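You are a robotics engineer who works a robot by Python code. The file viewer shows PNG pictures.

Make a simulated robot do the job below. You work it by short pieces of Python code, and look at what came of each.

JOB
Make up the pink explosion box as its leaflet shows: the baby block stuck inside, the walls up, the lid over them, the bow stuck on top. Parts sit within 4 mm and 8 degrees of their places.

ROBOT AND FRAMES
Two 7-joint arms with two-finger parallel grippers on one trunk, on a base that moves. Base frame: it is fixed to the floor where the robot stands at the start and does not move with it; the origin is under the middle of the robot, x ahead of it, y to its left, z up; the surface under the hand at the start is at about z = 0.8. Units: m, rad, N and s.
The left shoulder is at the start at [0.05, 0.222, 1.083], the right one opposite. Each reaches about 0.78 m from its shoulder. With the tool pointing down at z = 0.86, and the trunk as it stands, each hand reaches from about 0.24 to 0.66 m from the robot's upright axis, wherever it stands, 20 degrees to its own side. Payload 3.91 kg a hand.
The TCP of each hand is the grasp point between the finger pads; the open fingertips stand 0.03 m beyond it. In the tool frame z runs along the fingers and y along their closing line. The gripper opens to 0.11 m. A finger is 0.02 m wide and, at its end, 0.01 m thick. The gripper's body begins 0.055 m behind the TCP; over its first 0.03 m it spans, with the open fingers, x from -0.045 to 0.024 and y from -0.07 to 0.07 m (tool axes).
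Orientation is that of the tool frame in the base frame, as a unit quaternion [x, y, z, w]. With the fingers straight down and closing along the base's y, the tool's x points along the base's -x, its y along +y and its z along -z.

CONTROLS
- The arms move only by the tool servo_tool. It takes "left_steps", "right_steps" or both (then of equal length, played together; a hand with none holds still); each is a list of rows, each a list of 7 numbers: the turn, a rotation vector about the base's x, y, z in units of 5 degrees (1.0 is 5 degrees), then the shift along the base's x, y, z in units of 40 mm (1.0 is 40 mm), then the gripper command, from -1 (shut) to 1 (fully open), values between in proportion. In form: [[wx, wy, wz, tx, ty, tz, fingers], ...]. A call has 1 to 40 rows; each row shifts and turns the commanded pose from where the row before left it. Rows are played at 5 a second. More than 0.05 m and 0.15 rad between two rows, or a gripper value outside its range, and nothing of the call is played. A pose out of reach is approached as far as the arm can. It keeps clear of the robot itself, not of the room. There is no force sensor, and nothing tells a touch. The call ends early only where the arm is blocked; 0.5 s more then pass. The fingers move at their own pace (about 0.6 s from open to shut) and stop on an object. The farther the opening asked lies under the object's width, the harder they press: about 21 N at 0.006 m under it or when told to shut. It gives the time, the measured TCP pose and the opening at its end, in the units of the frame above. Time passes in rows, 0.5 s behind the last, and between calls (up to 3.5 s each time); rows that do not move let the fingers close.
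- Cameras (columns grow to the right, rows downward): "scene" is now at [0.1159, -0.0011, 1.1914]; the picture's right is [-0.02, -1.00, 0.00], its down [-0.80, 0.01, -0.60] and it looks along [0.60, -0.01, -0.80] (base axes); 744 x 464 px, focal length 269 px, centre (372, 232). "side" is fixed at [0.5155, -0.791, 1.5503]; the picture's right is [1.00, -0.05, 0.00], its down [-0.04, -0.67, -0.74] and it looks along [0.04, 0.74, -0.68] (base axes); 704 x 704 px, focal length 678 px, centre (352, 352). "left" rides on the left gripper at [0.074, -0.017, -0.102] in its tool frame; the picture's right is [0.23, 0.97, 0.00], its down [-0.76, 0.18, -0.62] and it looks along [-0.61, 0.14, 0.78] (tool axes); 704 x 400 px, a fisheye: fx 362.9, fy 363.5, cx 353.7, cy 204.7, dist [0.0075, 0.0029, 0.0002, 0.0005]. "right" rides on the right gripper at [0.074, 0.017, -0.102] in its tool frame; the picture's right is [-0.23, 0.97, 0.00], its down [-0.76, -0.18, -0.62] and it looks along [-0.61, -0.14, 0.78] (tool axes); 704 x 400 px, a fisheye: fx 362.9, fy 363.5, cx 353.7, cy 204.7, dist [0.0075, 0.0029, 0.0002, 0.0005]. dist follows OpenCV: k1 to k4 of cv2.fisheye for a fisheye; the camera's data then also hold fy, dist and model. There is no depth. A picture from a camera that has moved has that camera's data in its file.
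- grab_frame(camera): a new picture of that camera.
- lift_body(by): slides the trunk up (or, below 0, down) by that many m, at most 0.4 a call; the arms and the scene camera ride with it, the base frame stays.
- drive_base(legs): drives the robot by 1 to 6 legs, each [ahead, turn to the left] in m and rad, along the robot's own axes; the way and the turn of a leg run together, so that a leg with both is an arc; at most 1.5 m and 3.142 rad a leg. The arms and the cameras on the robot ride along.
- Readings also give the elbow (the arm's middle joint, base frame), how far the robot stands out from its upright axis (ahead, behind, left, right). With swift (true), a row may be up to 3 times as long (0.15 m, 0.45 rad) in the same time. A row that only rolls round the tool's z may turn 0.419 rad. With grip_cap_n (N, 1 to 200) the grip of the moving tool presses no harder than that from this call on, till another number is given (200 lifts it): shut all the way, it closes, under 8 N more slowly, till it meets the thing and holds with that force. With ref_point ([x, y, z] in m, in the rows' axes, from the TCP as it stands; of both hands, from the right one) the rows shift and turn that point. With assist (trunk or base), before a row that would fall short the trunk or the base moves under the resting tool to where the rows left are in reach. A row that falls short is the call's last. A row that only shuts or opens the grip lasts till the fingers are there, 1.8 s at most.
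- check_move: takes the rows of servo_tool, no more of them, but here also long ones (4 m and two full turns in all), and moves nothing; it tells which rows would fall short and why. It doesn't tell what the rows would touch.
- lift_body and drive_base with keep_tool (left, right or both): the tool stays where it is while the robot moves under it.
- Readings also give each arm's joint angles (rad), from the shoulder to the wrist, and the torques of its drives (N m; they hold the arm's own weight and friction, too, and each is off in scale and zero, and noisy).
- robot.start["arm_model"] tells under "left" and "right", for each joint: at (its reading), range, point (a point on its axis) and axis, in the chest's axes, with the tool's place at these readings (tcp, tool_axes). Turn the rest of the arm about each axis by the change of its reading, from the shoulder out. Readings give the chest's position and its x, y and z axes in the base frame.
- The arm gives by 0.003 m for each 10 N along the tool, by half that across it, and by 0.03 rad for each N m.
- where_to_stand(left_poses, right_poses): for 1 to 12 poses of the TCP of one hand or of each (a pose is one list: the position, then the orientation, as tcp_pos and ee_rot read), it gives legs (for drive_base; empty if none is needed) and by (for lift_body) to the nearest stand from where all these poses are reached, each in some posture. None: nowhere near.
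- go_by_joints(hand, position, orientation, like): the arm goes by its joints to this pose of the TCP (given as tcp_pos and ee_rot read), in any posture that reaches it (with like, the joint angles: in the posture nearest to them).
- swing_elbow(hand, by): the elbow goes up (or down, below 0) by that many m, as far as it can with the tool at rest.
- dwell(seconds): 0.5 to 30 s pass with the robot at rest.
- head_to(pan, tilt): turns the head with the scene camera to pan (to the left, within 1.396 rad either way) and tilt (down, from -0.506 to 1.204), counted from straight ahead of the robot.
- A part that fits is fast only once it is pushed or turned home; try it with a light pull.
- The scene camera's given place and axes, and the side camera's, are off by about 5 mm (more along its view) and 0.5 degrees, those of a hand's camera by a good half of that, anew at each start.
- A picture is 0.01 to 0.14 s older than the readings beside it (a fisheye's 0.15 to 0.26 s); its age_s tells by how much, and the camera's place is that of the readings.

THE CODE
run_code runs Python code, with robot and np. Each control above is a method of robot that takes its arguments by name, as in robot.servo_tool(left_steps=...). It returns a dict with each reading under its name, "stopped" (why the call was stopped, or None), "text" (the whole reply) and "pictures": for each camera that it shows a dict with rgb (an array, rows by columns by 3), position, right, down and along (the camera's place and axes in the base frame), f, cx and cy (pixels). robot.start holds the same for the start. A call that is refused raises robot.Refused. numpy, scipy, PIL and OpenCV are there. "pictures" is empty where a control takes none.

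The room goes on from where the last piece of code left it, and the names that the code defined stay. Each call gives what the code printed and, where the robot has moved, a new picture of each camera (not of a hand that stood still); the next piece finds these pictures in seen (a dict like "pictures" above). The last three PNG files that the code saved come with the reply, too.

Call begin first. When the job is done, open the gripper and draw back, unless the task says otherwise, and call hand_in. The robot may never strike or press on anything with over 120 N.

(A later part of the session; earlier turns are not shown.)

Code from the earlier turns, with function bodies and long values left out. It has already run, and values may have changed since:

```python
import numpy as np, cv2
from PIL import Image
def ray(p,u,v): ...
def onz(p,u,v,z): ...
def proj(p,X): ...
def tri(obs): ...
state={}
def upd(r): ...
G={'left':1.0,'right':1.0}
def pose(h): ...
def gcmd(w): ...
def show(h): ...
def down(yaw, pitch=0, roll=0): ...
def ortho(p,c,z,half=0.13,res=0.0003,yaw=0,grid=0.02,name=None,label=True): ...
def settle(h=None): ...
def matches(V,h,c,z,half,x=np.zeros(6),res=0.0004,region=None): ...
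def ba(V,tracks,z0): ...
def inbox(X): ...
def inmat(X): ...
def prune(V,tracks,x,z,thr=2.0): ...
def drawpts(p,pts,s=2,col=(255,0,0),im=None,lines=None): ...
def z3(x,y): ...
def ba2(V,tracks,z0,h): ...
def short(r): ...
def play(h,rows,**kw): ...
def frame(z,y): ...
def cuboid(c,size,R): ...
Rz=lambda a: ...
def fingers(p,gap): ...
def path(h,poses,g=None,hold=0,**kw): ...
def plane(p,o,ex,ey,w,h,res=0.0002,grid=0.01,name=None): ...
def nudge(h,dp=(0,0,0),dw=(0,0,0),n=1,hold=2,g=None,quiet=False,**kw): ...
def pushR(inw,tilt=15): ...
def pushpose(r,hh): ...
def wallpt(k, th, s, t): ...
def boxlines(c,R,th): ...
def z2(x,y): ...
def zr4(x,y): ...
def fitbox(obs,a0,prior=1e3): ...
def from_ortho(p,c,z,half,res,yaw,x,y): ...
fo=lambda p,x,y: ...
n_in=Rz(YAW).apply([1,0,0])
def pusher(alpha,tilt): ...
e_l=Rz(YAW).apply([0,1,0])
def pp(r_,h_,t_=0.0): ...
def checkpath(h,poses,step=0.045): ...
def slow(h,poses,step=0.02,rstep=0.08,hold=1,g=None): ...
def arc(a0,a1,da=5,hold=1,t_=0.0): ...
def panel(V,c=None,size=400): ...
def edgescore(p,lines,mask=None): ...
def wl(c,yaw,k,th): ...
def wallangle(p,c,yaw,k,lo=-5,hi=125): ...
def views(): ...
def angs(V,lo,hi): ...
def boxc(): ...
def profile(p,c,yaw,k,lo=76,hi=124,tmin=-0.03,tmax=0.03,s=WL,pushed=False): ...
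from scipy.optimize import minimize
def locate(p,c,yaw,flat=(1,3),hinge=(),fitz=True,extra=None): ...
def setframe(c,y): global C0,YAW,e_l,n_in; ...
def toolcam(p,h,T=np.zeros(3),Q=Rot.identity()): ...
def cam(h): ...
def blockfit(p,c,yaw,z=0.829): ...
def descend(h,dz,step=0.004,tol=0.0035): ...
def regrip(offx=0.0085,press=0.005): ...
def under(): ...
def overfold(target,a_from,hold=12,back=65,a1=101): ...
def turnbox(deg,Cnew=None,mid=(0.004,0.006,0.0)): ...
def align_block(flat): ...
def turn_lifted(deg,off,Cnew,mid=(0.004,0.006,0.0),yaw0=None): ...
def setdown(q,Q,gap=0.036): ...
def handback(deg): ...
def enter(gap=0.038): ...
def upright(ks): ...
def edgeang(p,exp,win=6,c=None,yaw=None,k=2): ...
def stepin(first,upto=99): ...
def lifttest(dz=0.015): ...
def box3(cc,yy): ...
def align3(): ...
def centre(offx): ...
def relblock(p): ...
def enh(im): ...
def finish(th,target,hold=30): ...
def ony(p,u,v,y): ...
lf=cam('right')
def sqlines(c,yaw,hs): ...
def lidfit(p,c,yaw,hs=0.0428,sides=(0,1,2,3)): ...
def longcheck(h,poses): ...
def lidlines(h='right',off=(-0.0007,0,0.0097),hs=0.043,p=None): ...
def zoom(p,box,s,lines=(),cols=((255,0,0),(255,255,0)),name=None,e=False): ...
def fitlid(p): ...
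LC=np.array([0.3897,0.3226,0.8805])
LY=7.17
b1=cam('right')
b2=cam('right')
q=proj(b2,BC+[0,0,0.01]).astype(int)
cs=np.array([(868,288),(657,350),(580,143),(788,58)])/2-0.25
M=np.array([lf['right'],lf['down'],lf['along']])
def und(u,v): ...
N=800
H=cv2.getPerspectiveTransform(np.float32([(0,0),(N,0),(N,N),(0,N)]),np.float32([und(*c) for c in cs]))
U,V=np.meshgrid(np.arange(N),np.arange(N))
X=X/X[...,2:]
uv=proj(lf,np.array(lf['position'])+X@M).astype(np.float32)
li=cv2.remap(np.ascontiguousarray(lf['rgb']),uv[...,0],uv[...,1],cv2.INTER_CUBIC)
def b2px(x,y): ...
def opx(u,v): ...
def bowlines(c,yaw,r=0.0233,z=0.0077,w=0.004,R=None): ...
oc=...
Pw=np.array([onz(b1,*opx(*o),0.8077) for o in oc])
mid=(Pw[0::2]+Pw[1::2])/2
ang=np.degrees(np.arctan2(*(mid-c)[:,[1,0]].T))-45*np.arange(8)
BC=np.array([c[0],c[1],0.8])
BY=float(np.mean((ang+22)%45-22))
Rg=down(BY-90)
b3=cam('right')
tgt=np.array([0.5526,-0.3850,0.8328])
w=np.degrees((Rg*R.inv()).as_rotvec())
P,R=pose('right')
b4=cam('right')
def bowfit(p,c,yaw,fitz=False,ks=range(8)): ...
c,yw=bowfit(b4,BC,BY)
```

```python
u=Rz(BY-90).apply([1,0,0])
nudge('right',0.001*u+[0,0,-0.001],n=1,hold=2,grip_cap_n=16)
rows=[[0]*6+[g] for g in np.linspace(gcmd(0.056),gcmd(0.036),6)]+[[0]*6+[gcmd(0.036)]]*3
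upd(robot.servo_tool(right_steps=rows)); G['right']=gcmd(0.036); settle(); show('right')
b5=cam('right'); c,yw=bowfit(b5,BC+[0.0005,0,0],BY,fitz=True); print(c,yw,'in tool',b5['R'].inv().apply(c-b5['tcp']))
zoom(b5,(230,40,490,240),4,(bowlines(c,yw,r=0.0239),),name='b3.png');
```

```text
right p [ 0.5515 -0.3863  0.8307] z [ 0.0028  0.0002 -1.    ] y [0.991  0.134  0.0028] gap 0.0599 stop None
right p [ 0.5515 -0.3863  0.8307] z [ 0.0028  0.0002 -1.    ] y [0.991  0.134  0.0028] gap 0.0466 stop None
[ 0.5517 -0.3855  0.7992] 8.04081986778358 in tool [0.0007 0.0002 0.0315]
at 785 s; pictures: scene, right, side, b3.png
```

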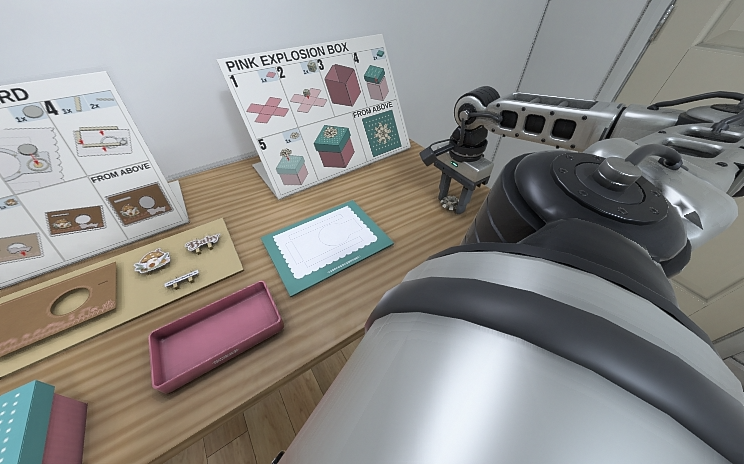

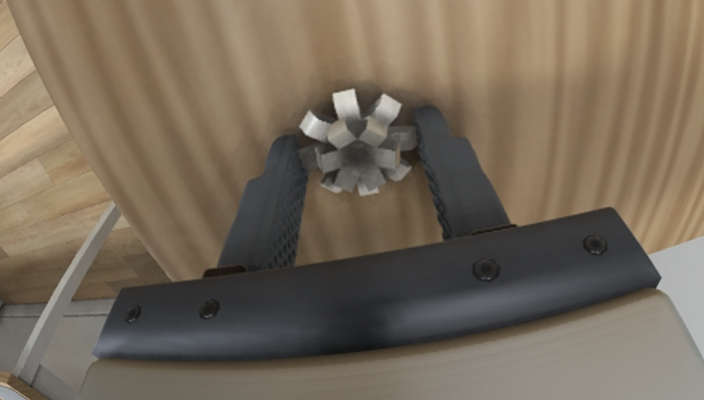

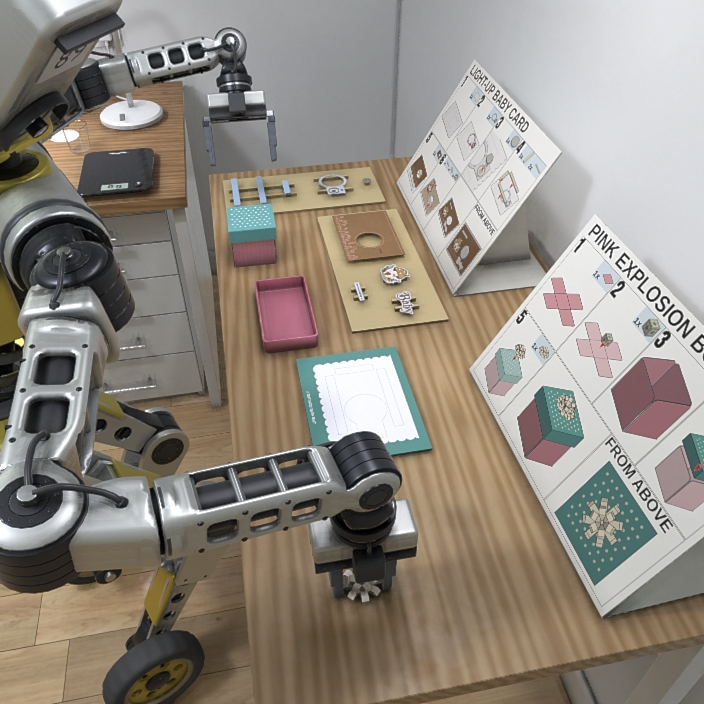

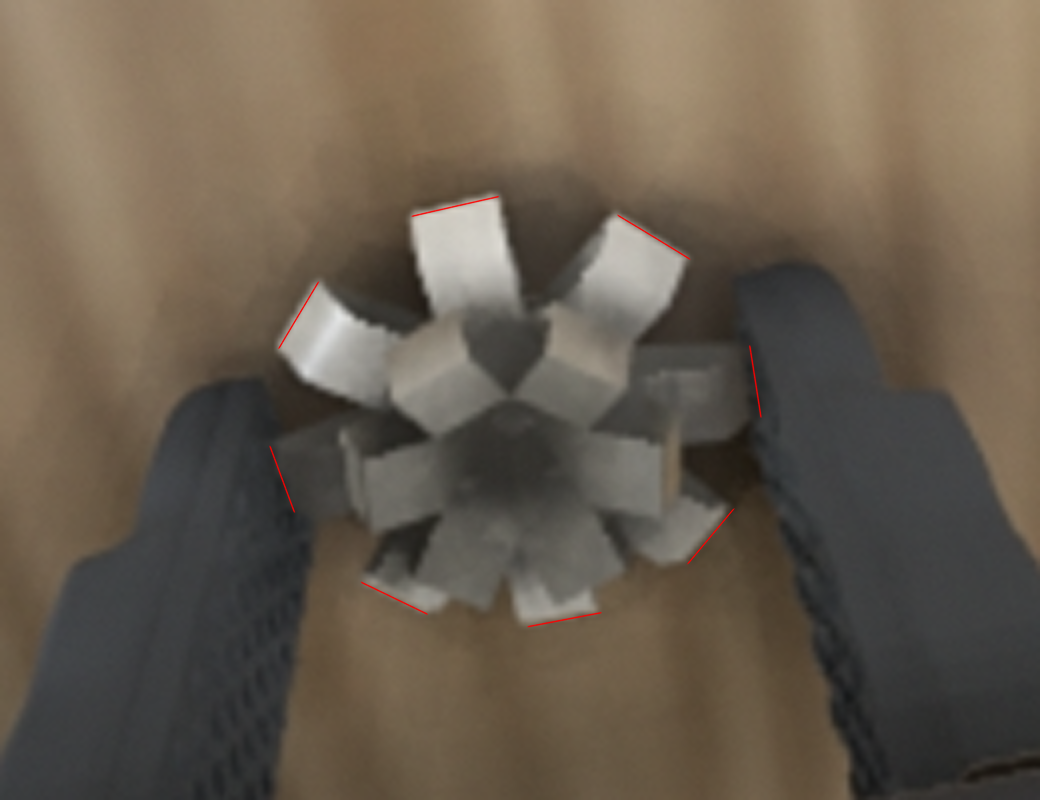

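```python
nudge('right',(0,0,0),hold=3,g=gcmd(0.057))
nudge('right',(0,0,0.002),n=1,hold=3)
rows=[[0]*6+[g] for g in np.linspace(gcmd(0.053),gcmd(0.036),6)]+[[0]*6+[gcmd(0.036)]]*3
upd(robot.servo_tool(right_steps=rows)); G['right']=gcmd(0.036); settle(); show('right')
b5=cam('right'); c,yw=bowfit(b5,BC,BY,fitz=True); print(c,yw,'in tool',b5['R'].inv().apply(c-b5['tcp']))
nudge('right',(0,0,0.02),n=6,hold=3); settle()
b6=cam('right'); c6=b6['tcp']+b6['R'].apply(b5['R'].inv().apply(c-b5['tcp']))
c,yw=bowfit(b6,c6,yw,fitz=True); BT=b6['R'].inv().apply(c-b6['tcp']); print(c,yw,'in tool',BT)
Image.fromarray(np.hstack([zoom(b5,(270,60,450,220),4),zoom(b6,(270,60,450,220),4,(bowlines(c,yw,r=0.0239),))])).save('b3.png')
```

```text
right p [ 0.5515 -0.3863  0.8307] z [ 0.0028  0.0002 -1.    ] y [0.991  0.134  0.0028] gap 0.0565 stop None
right p [ 0.5513 -0.3873  0.8337] z [ 0.0028  0.0002 -1.    ] y [0.991  0.134  0.0028] gap 0.0565 stop None
right p [ 0.5513 -0.3873  0.8336] z [ 0.0028  0.0002 -1.    ] y [0.991  0.134  0.0028] gap 0.0468 stop None
[ 0.5514 -0.3874  0.7991] 7.307072018608345 in tool [-0.0001 -0.      0.0345]
right p [ 0.5522 -0.3863  0.8538] z [ 0.0058 -0.0025 -1.    ] y [0.9913 0.1313 0.0055] gap 0.0468 stop None
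[ 0.5521 -0.3866  0.8187] 7.766592848252061 in tool [-0.0002 -0.0003  0.035 ]
at 792 s; pictures: scene, right, side, b3.png
```

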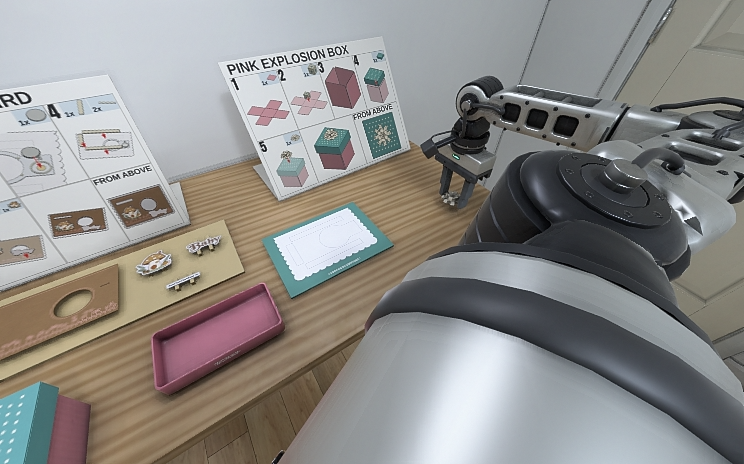

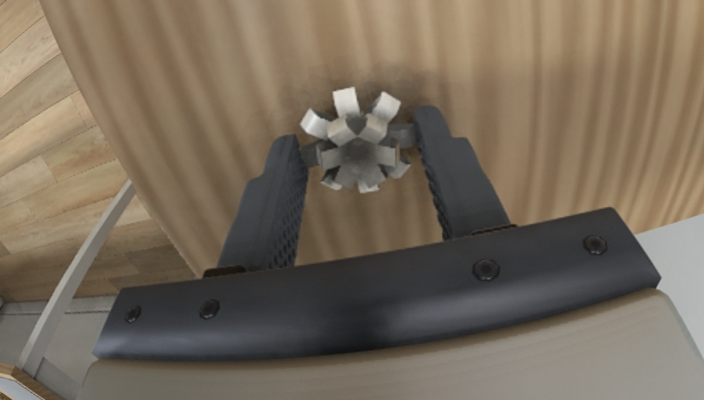

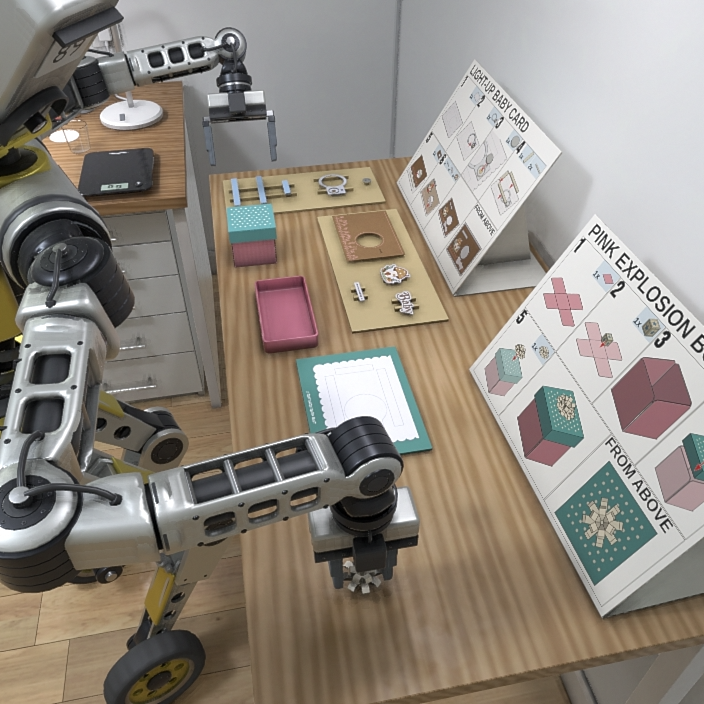

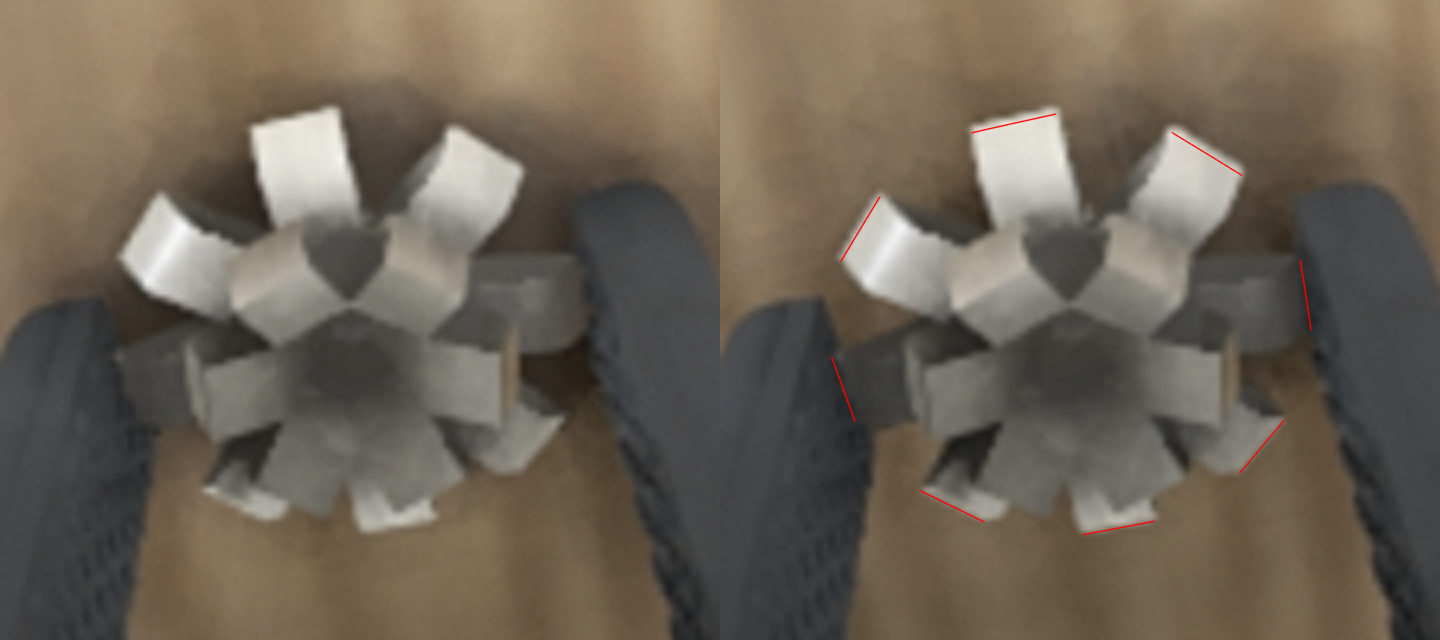

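```python
slow('right',[((0.53,-0.30,0.89),down(-70)),((0.48,-0.05,0.90),down(-30)),((0.44,0.16,0.95),down(-5)),((LC[0],LC[1],0.955),down(LY)),((LC[0],LC[1],0.935),down(LY))],step=0.015,rstep=0.05,hold=3)
upd(robot.head_to(pan=0.2,tilt=0.8)); settle(); show('right')
rc=cam('right'); lc=cam('left')
def rel(rc):
    c,yl,hs=lidfit(rc,LC,LY,hs=0.043)
    cb,yb=bowfit(rc,rc['tcp']+rc['R'].apply([0.0,-0.0001,0.0345]),LY)
    d=cb-c; print('lid',c,round(yl,2),round(hs,4),'bow',cb,round(yb,2),'bow-lid fwd,left,up mm',np.round([d@n_in*1e3,d@e_l*1e3,d[2]*1e3],2),'yaw',round(yb-yl,2)); return c,yl,cb,yb
c,yl,cb,yb=rel(rc)
zoom(rc,(210,0,500,240),4,(sqlines(c,yl,0.043),bowlines(cb,yb,r=0.0239)),name='rc.png')
zoom(lc,(255,130,405,260),6,(sqlines(c,yl,0.043),bowlines(cb,yb,r=0.0239)),name='lc.png');
```

```text
>> right joints allow a turn about the tool's z of: [4.712, -1.92]
  >> right joints allow a turn about the tool's z of: [4.538, -1.571]
right p [0.3877 0.3239 0.9347] z [ 0.0023 -0.0039 -1.    ] y [-0.1277  0.9918 -0.0041] gap 0.0468 stop None
right p [0.3876 0.3239 0.9348] z [ 0.0021 -0.0019 -1.    ] y [-0.1277  0.9918 -0.0021] gap 0.0468 stop None
lid [0.3891 0.3228 0.8805] 7.15 0.0431 bow [0.3876 0.3237 0.9003] 7.53 bow-lid fwd,left,up mm [-1.39  1.13 19.8 ] yaw 0.38
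at 807 s; pictures: scene, right, side, rc.png, lc.png
```

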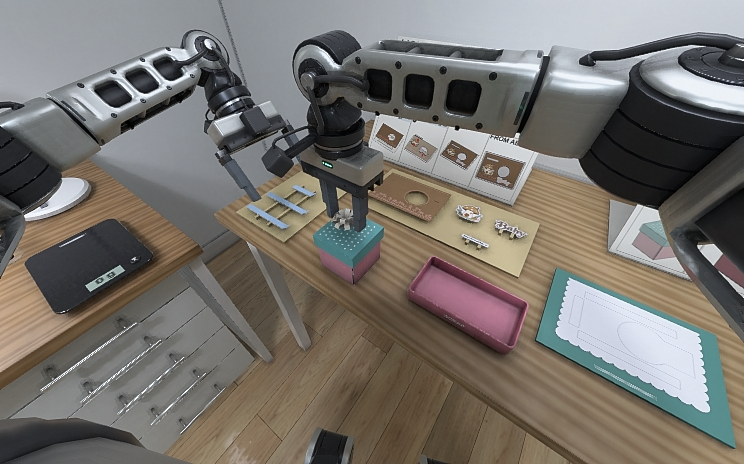

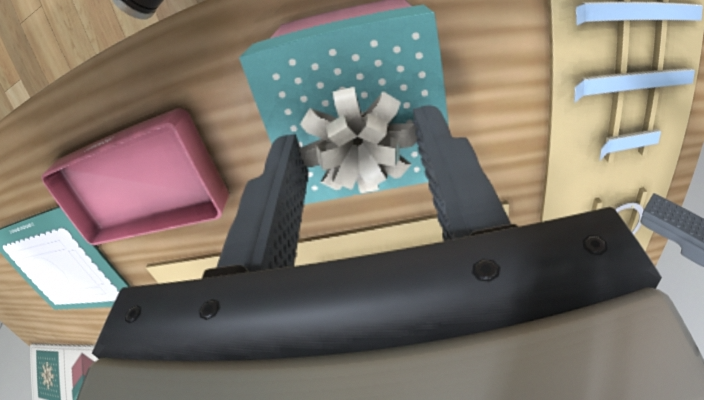

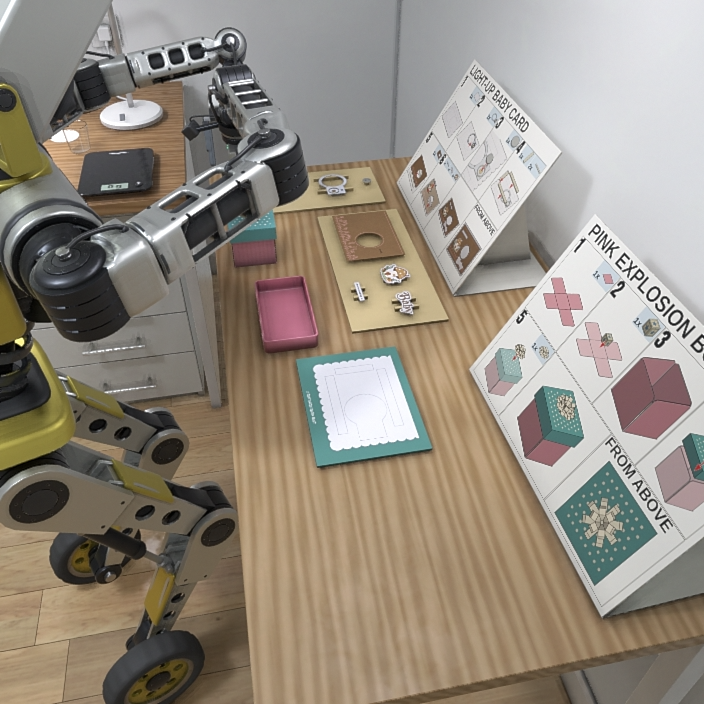

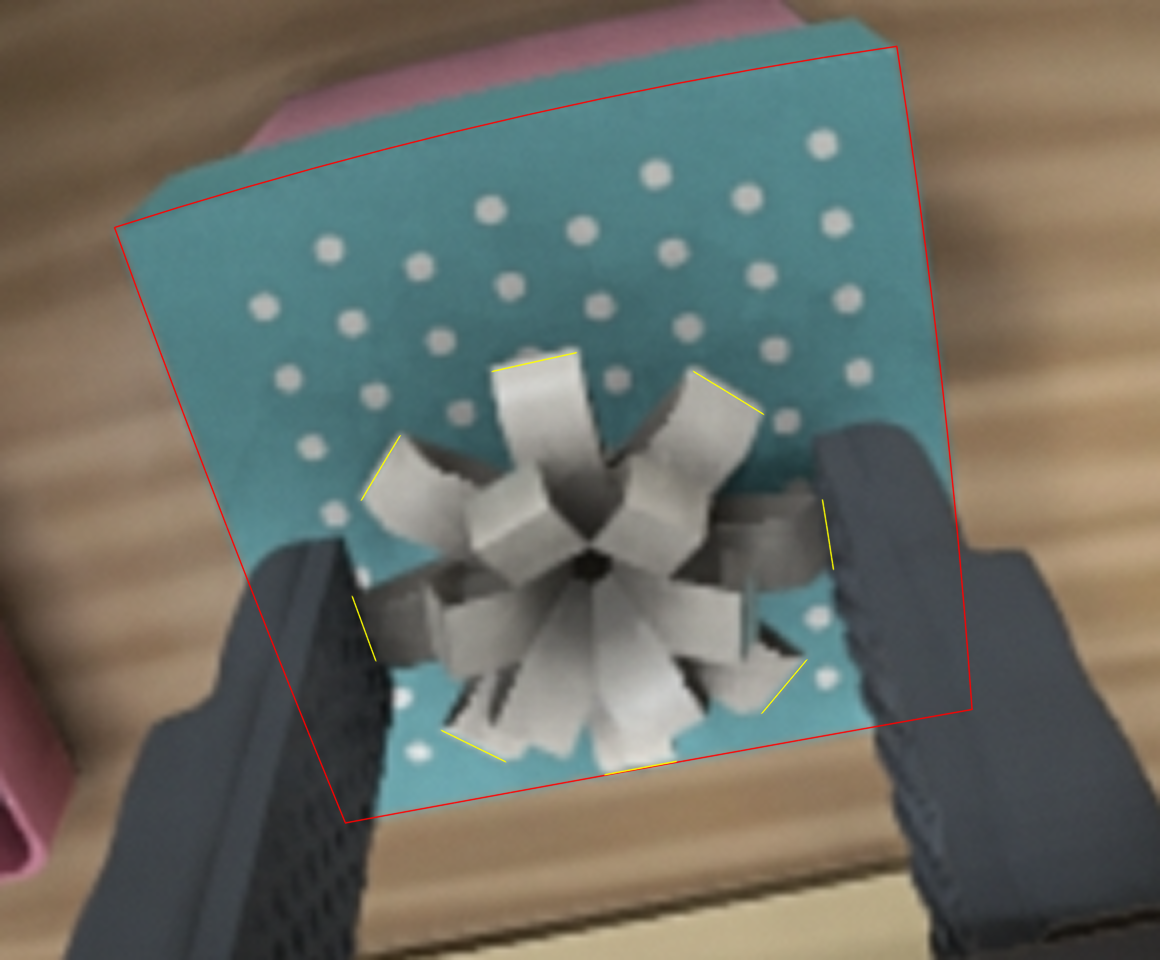

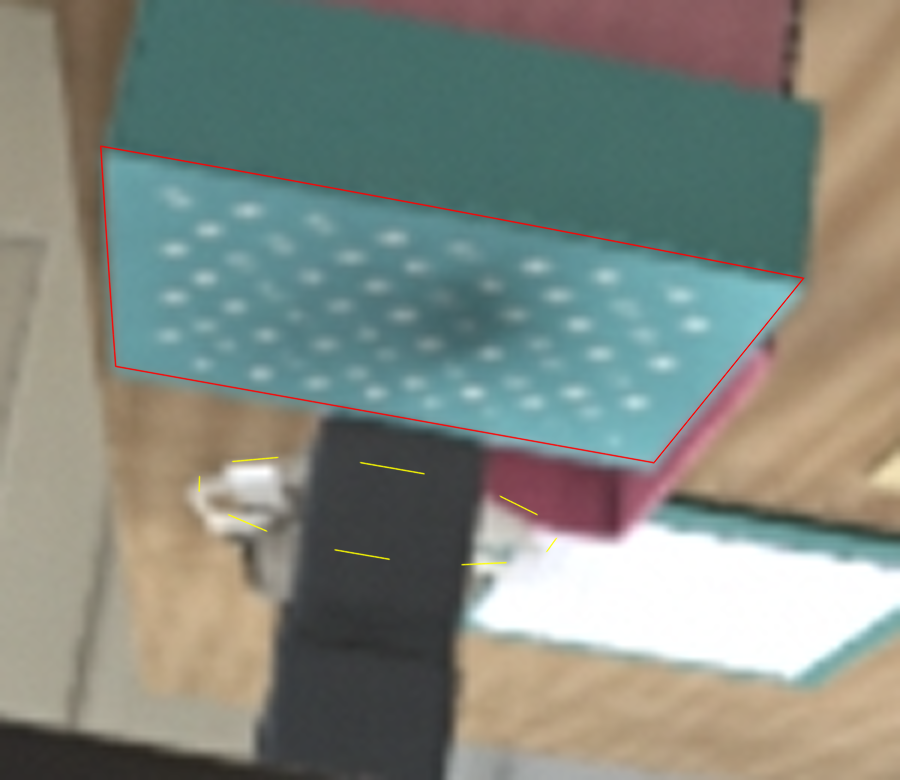

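```python
nudge('right',0.0012*n_in-0.001*e_l+[0,0,-0.0155],(0,0,-0.3),n=6,hold=3); settle()
rc=cam('right'); lc=cam('left'); c,yl,cb,yb=rel(rc); print(state['right_joint torques'])
zoom(rc,(210,0,500,240),4,(sqlines(c,yl,0.043),bowlines(cb,yb,r=0.0239)),name='rc.png')
zoom(lc,(255,130,405,260),6,(sqlines(c,yl,0.043),bowlines(cb,yb,r=0.0239)),name='lc.png');
```

```text
right p [0.3902 0.3231 0.9192] z [ 0.0001 -0.002  -1.    ] y [-0.1178  0.993  -0.002 ] gap 0.0468 stop None
lid [0.3904 0.3235 0.8805] 6.98 0.0431 bow [0.3897 0.3232 0.8848] 7.34 bow-lid fwd,left,up mm [-0.71 -0.21  4.3 ] yaw 0.36
[13.62, 2.75, 5.9, -1.4, -0.16, 0.08, -0.11]
at 809 s; pictures: scene, right, side, rc.png, lc.png
```

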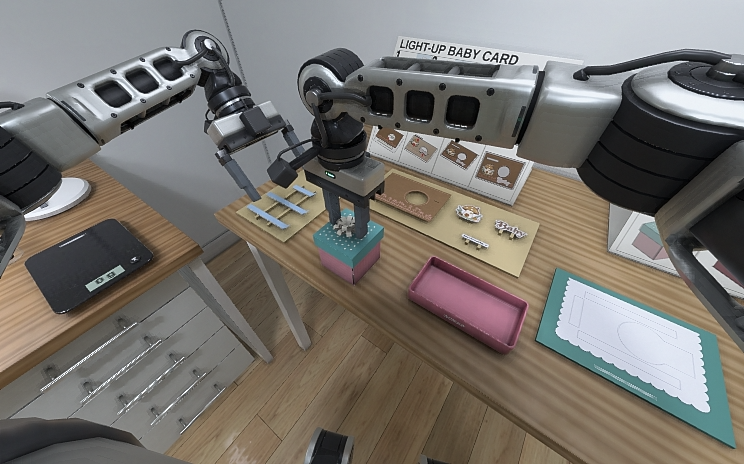

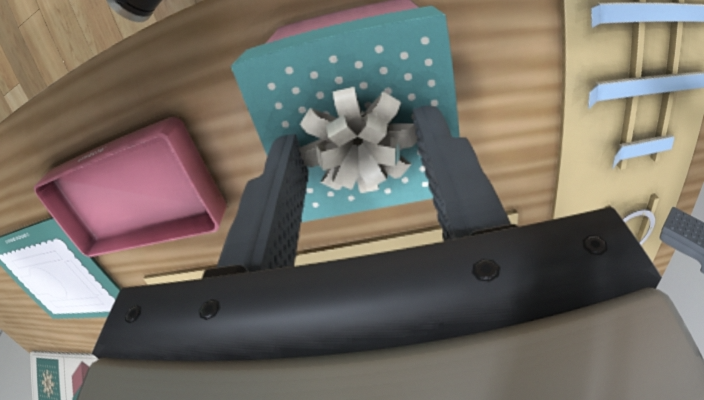

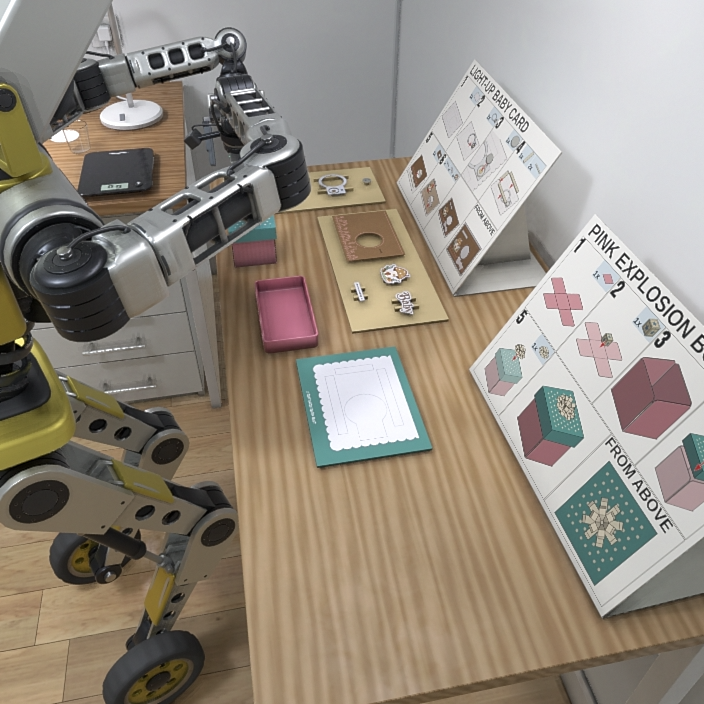

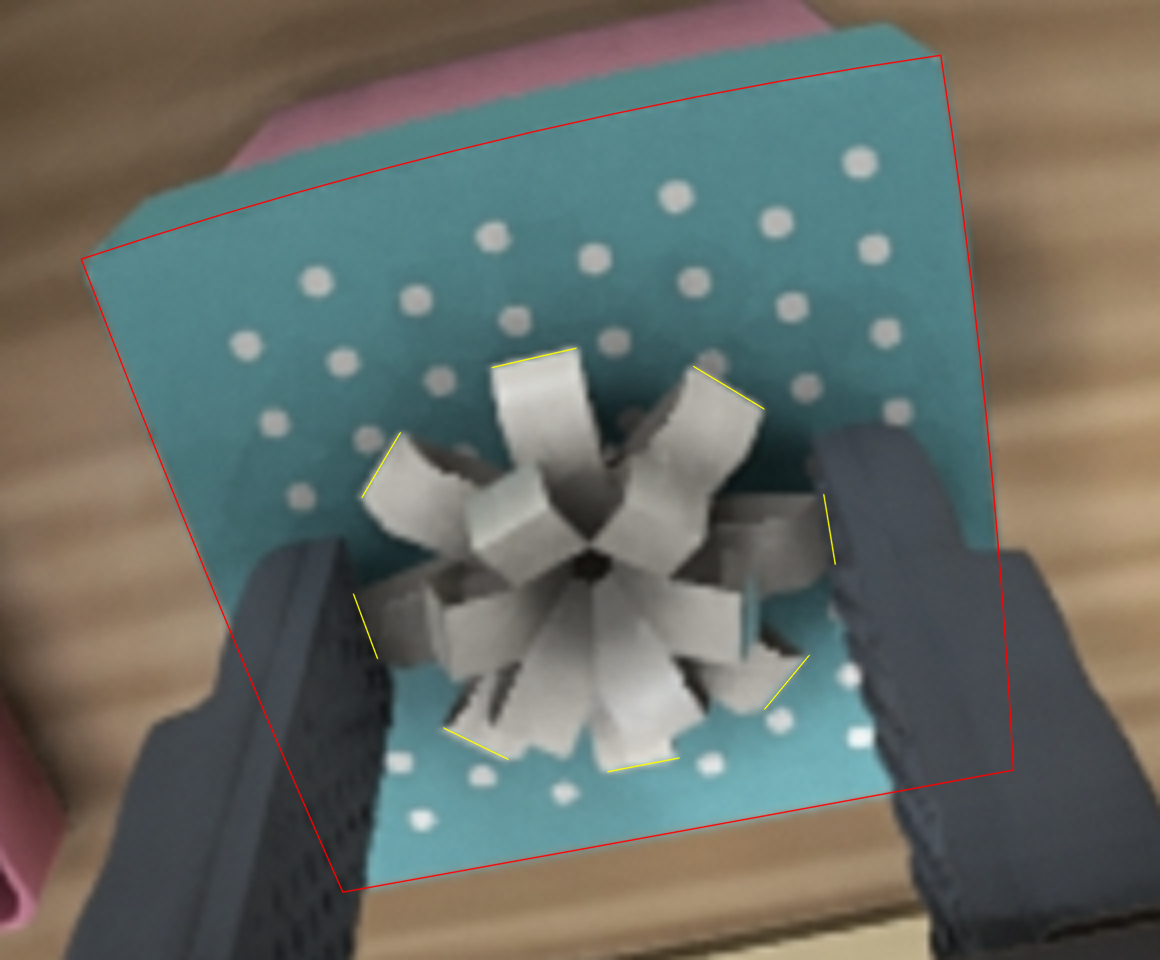

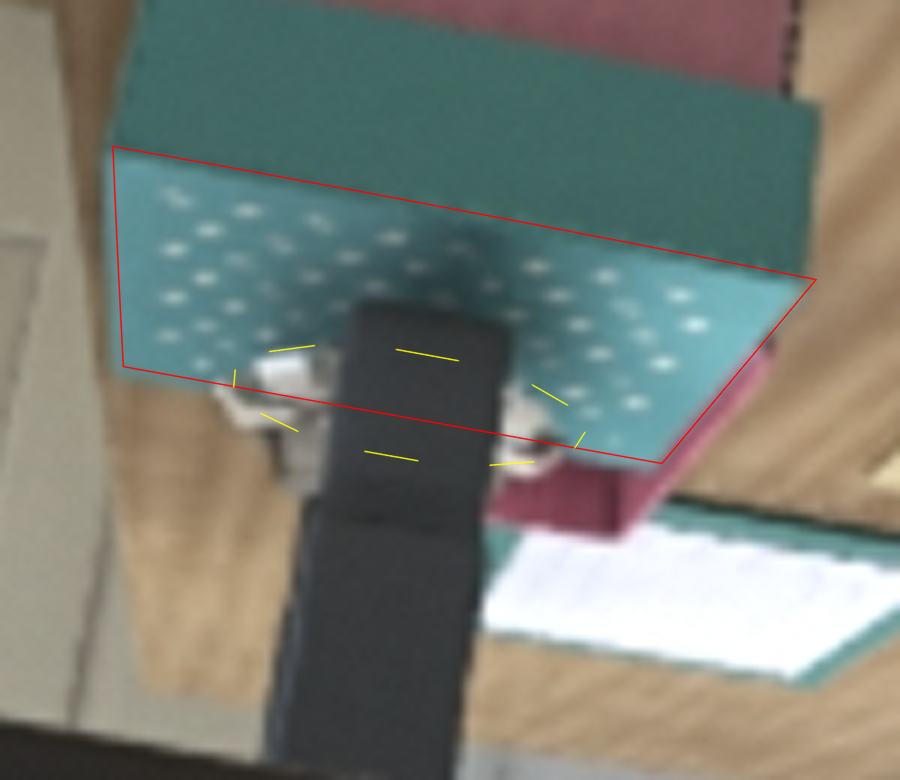

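```python
nudge('right',0.0012*n_in+0.0002*e_l,(0,0,-0.2),n=1,hold=3); zc=pose('right')[0][2]; zc=0.9192
T0=13.4
for i in range(12):
    nudge('right',(0,0,-0.0012),hold=2,quiet=True); zc-=0.0012
    P=pose('right')[0]; lag=P[2]-zc; T=state['right_joint torques']; print(P,round(zc,4),round(lag*1e3,1),T,state['right_finger_gap'])
    if lag>0.0052 or T[0]<9.5: print('pressed'); break
upd(robot.dwell(seconds=4.0)); show('right'); print(state['right_joint torques'])
rc=cam('right'); lc=cam('left'); c,yl,cb,yb=rel(rc); print(bowfit(rc,cb,yb,fitz=True))
zoom(rc,(210,0,500,240),4,(sqlines(c,yl,0.043),bowlines(cb,yb,r=0.0239)),name='rc.png')
zoom(lc,(255,130,405,260),6,name='lc.png');
```

```text
right p [0.3913 0.3223 0.9207] z [ 0.0001 -0.002  -1.    ] y [-0.1178  0.993  -0.002 ] gap 0.0468 stop None
[0.3899 0.3227 0.9188] 0.918 0.8 [13.46, 3.0, 5.81, -1.53, -0.13, 0.08, -0.11] 0.0468
[0.3899 0.3215 0.9167] 0.9168 -0.1 [13.32, 3.07, 5.96, -1.26, -0.14, 0.07, -0.14] 0.0468
[0.3901 0.3223 0.9167] 0.9156 1.1 [13.36, 2.98, 5.98, -1.39, -0.19, 0.08, -0.1] 0.0468
[0.3908 0.3207 0.9165] 0.9144 2.1 [12.61, 2.38, 5.56, -1.55, -0.13, 0.08, -0.09] 0.0468
[0.3907 0.3207 0.9164] 0.9132 3.2 [11.76, 2.58, 4.72, -1.39, -0.1, 0.01, -0.11] 0.0468
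[0.3907 0.3208 0.9163] 0.912 4.3 [11.12, 2.3, 4.17, -1.35, -0.18, -0.01, -0.11] 0.0468
[0.3907 0.3209 0.9163] 0.9108 5.5 [10.38, 2.37, 3.85, -1.05, -0.19, -0.04, -0.09] 0.0468
pressed
right p [0.3905 0.321  0.9163] z [ 0.  0. -1.] y [-0.1178  0.993   0.    ] gap 0.0468 stop None
[10.29, 2.52, 3.69, -0.85, -0.17, 0.05, -0.1]
lid [0.3897 0.3215 0.8805] 7.24 0.0433 bow [0.3901 0.3211 0.8818] 6.96 bow-lid fwd,left,up mm [ 0.38 -0.41  1.3 ] yaw -0.28
(array([0.3908, 0.3211, 0.881 ]), np.float64(7.1764541906310395))
at 819 s; pictures: scene, right, side, rc.png, lc.png
```

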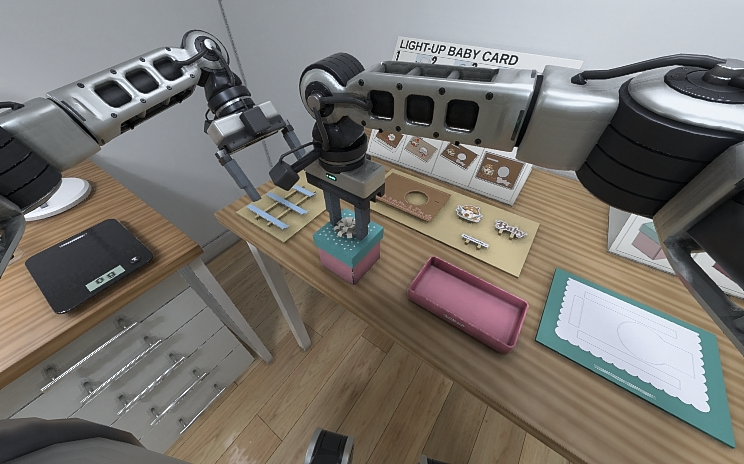

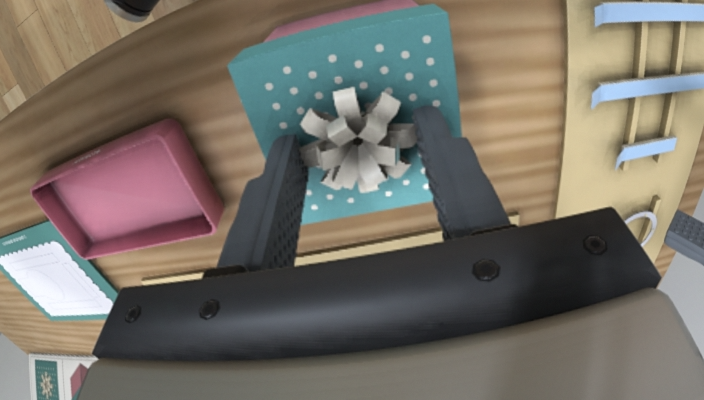

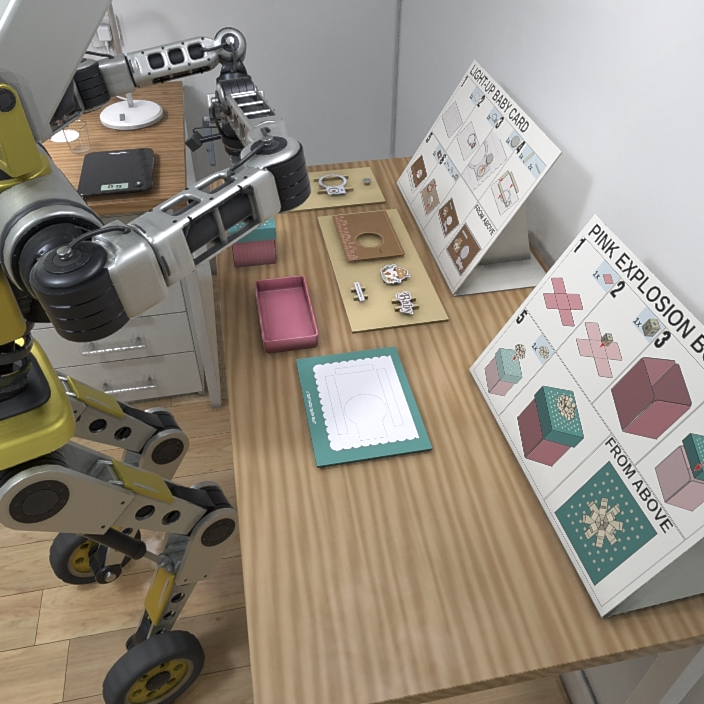

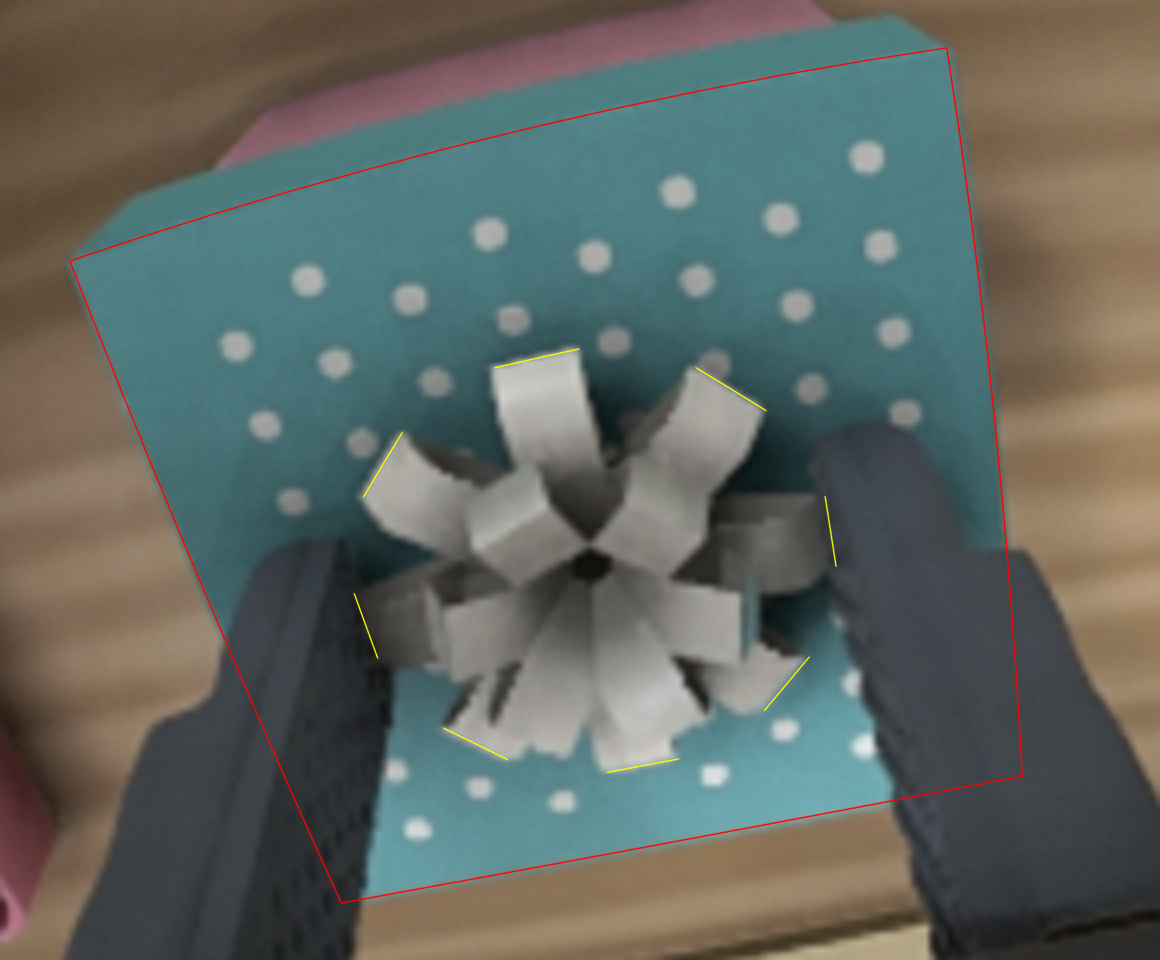

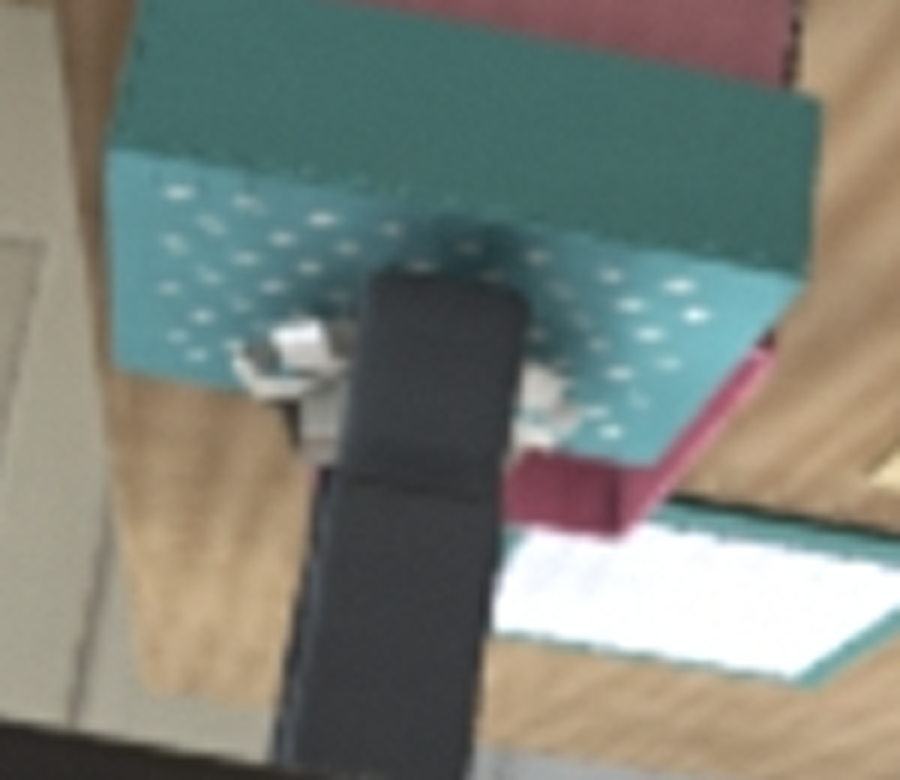

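```python
lc0,rc0=lc,rc
nudge('right',(0,0,0.009),n=12,hold=3); settle(); show('right'); lc=cam('left'); rc=cam('right'); print(state['right_joint torques'])
Image.fromarray(np.hstack([zoom(lc0,(255,60,405,230),5),zoom(lc,(255,60,405,230),5)])).save('lc.png')
Image.fromarray(np.hstack([zoom(rc0,(210,0,500,240),3),zoom(rc,(210,0,500,240),3)])).save('rc.png')
```

```text
right p [0.3906 0.3236 0.9207] z [ 0.0001 -0.002  -1.    ] y [-0.1178  0.993  -0.002 ] gap 0.0468 stop None
right p [0.3906 0.3236 0.9205] z [ 0.0001 -0.002  -1.    ] y [-0.1178  0.993  -0.002 ] gap 0.0468 stop None
[13.43, 3.04, 5.79, -1.44, -0.15, 0.05, -0.09]
at 822 s; pictures: scene, right, side, lc.png, rc.png
```

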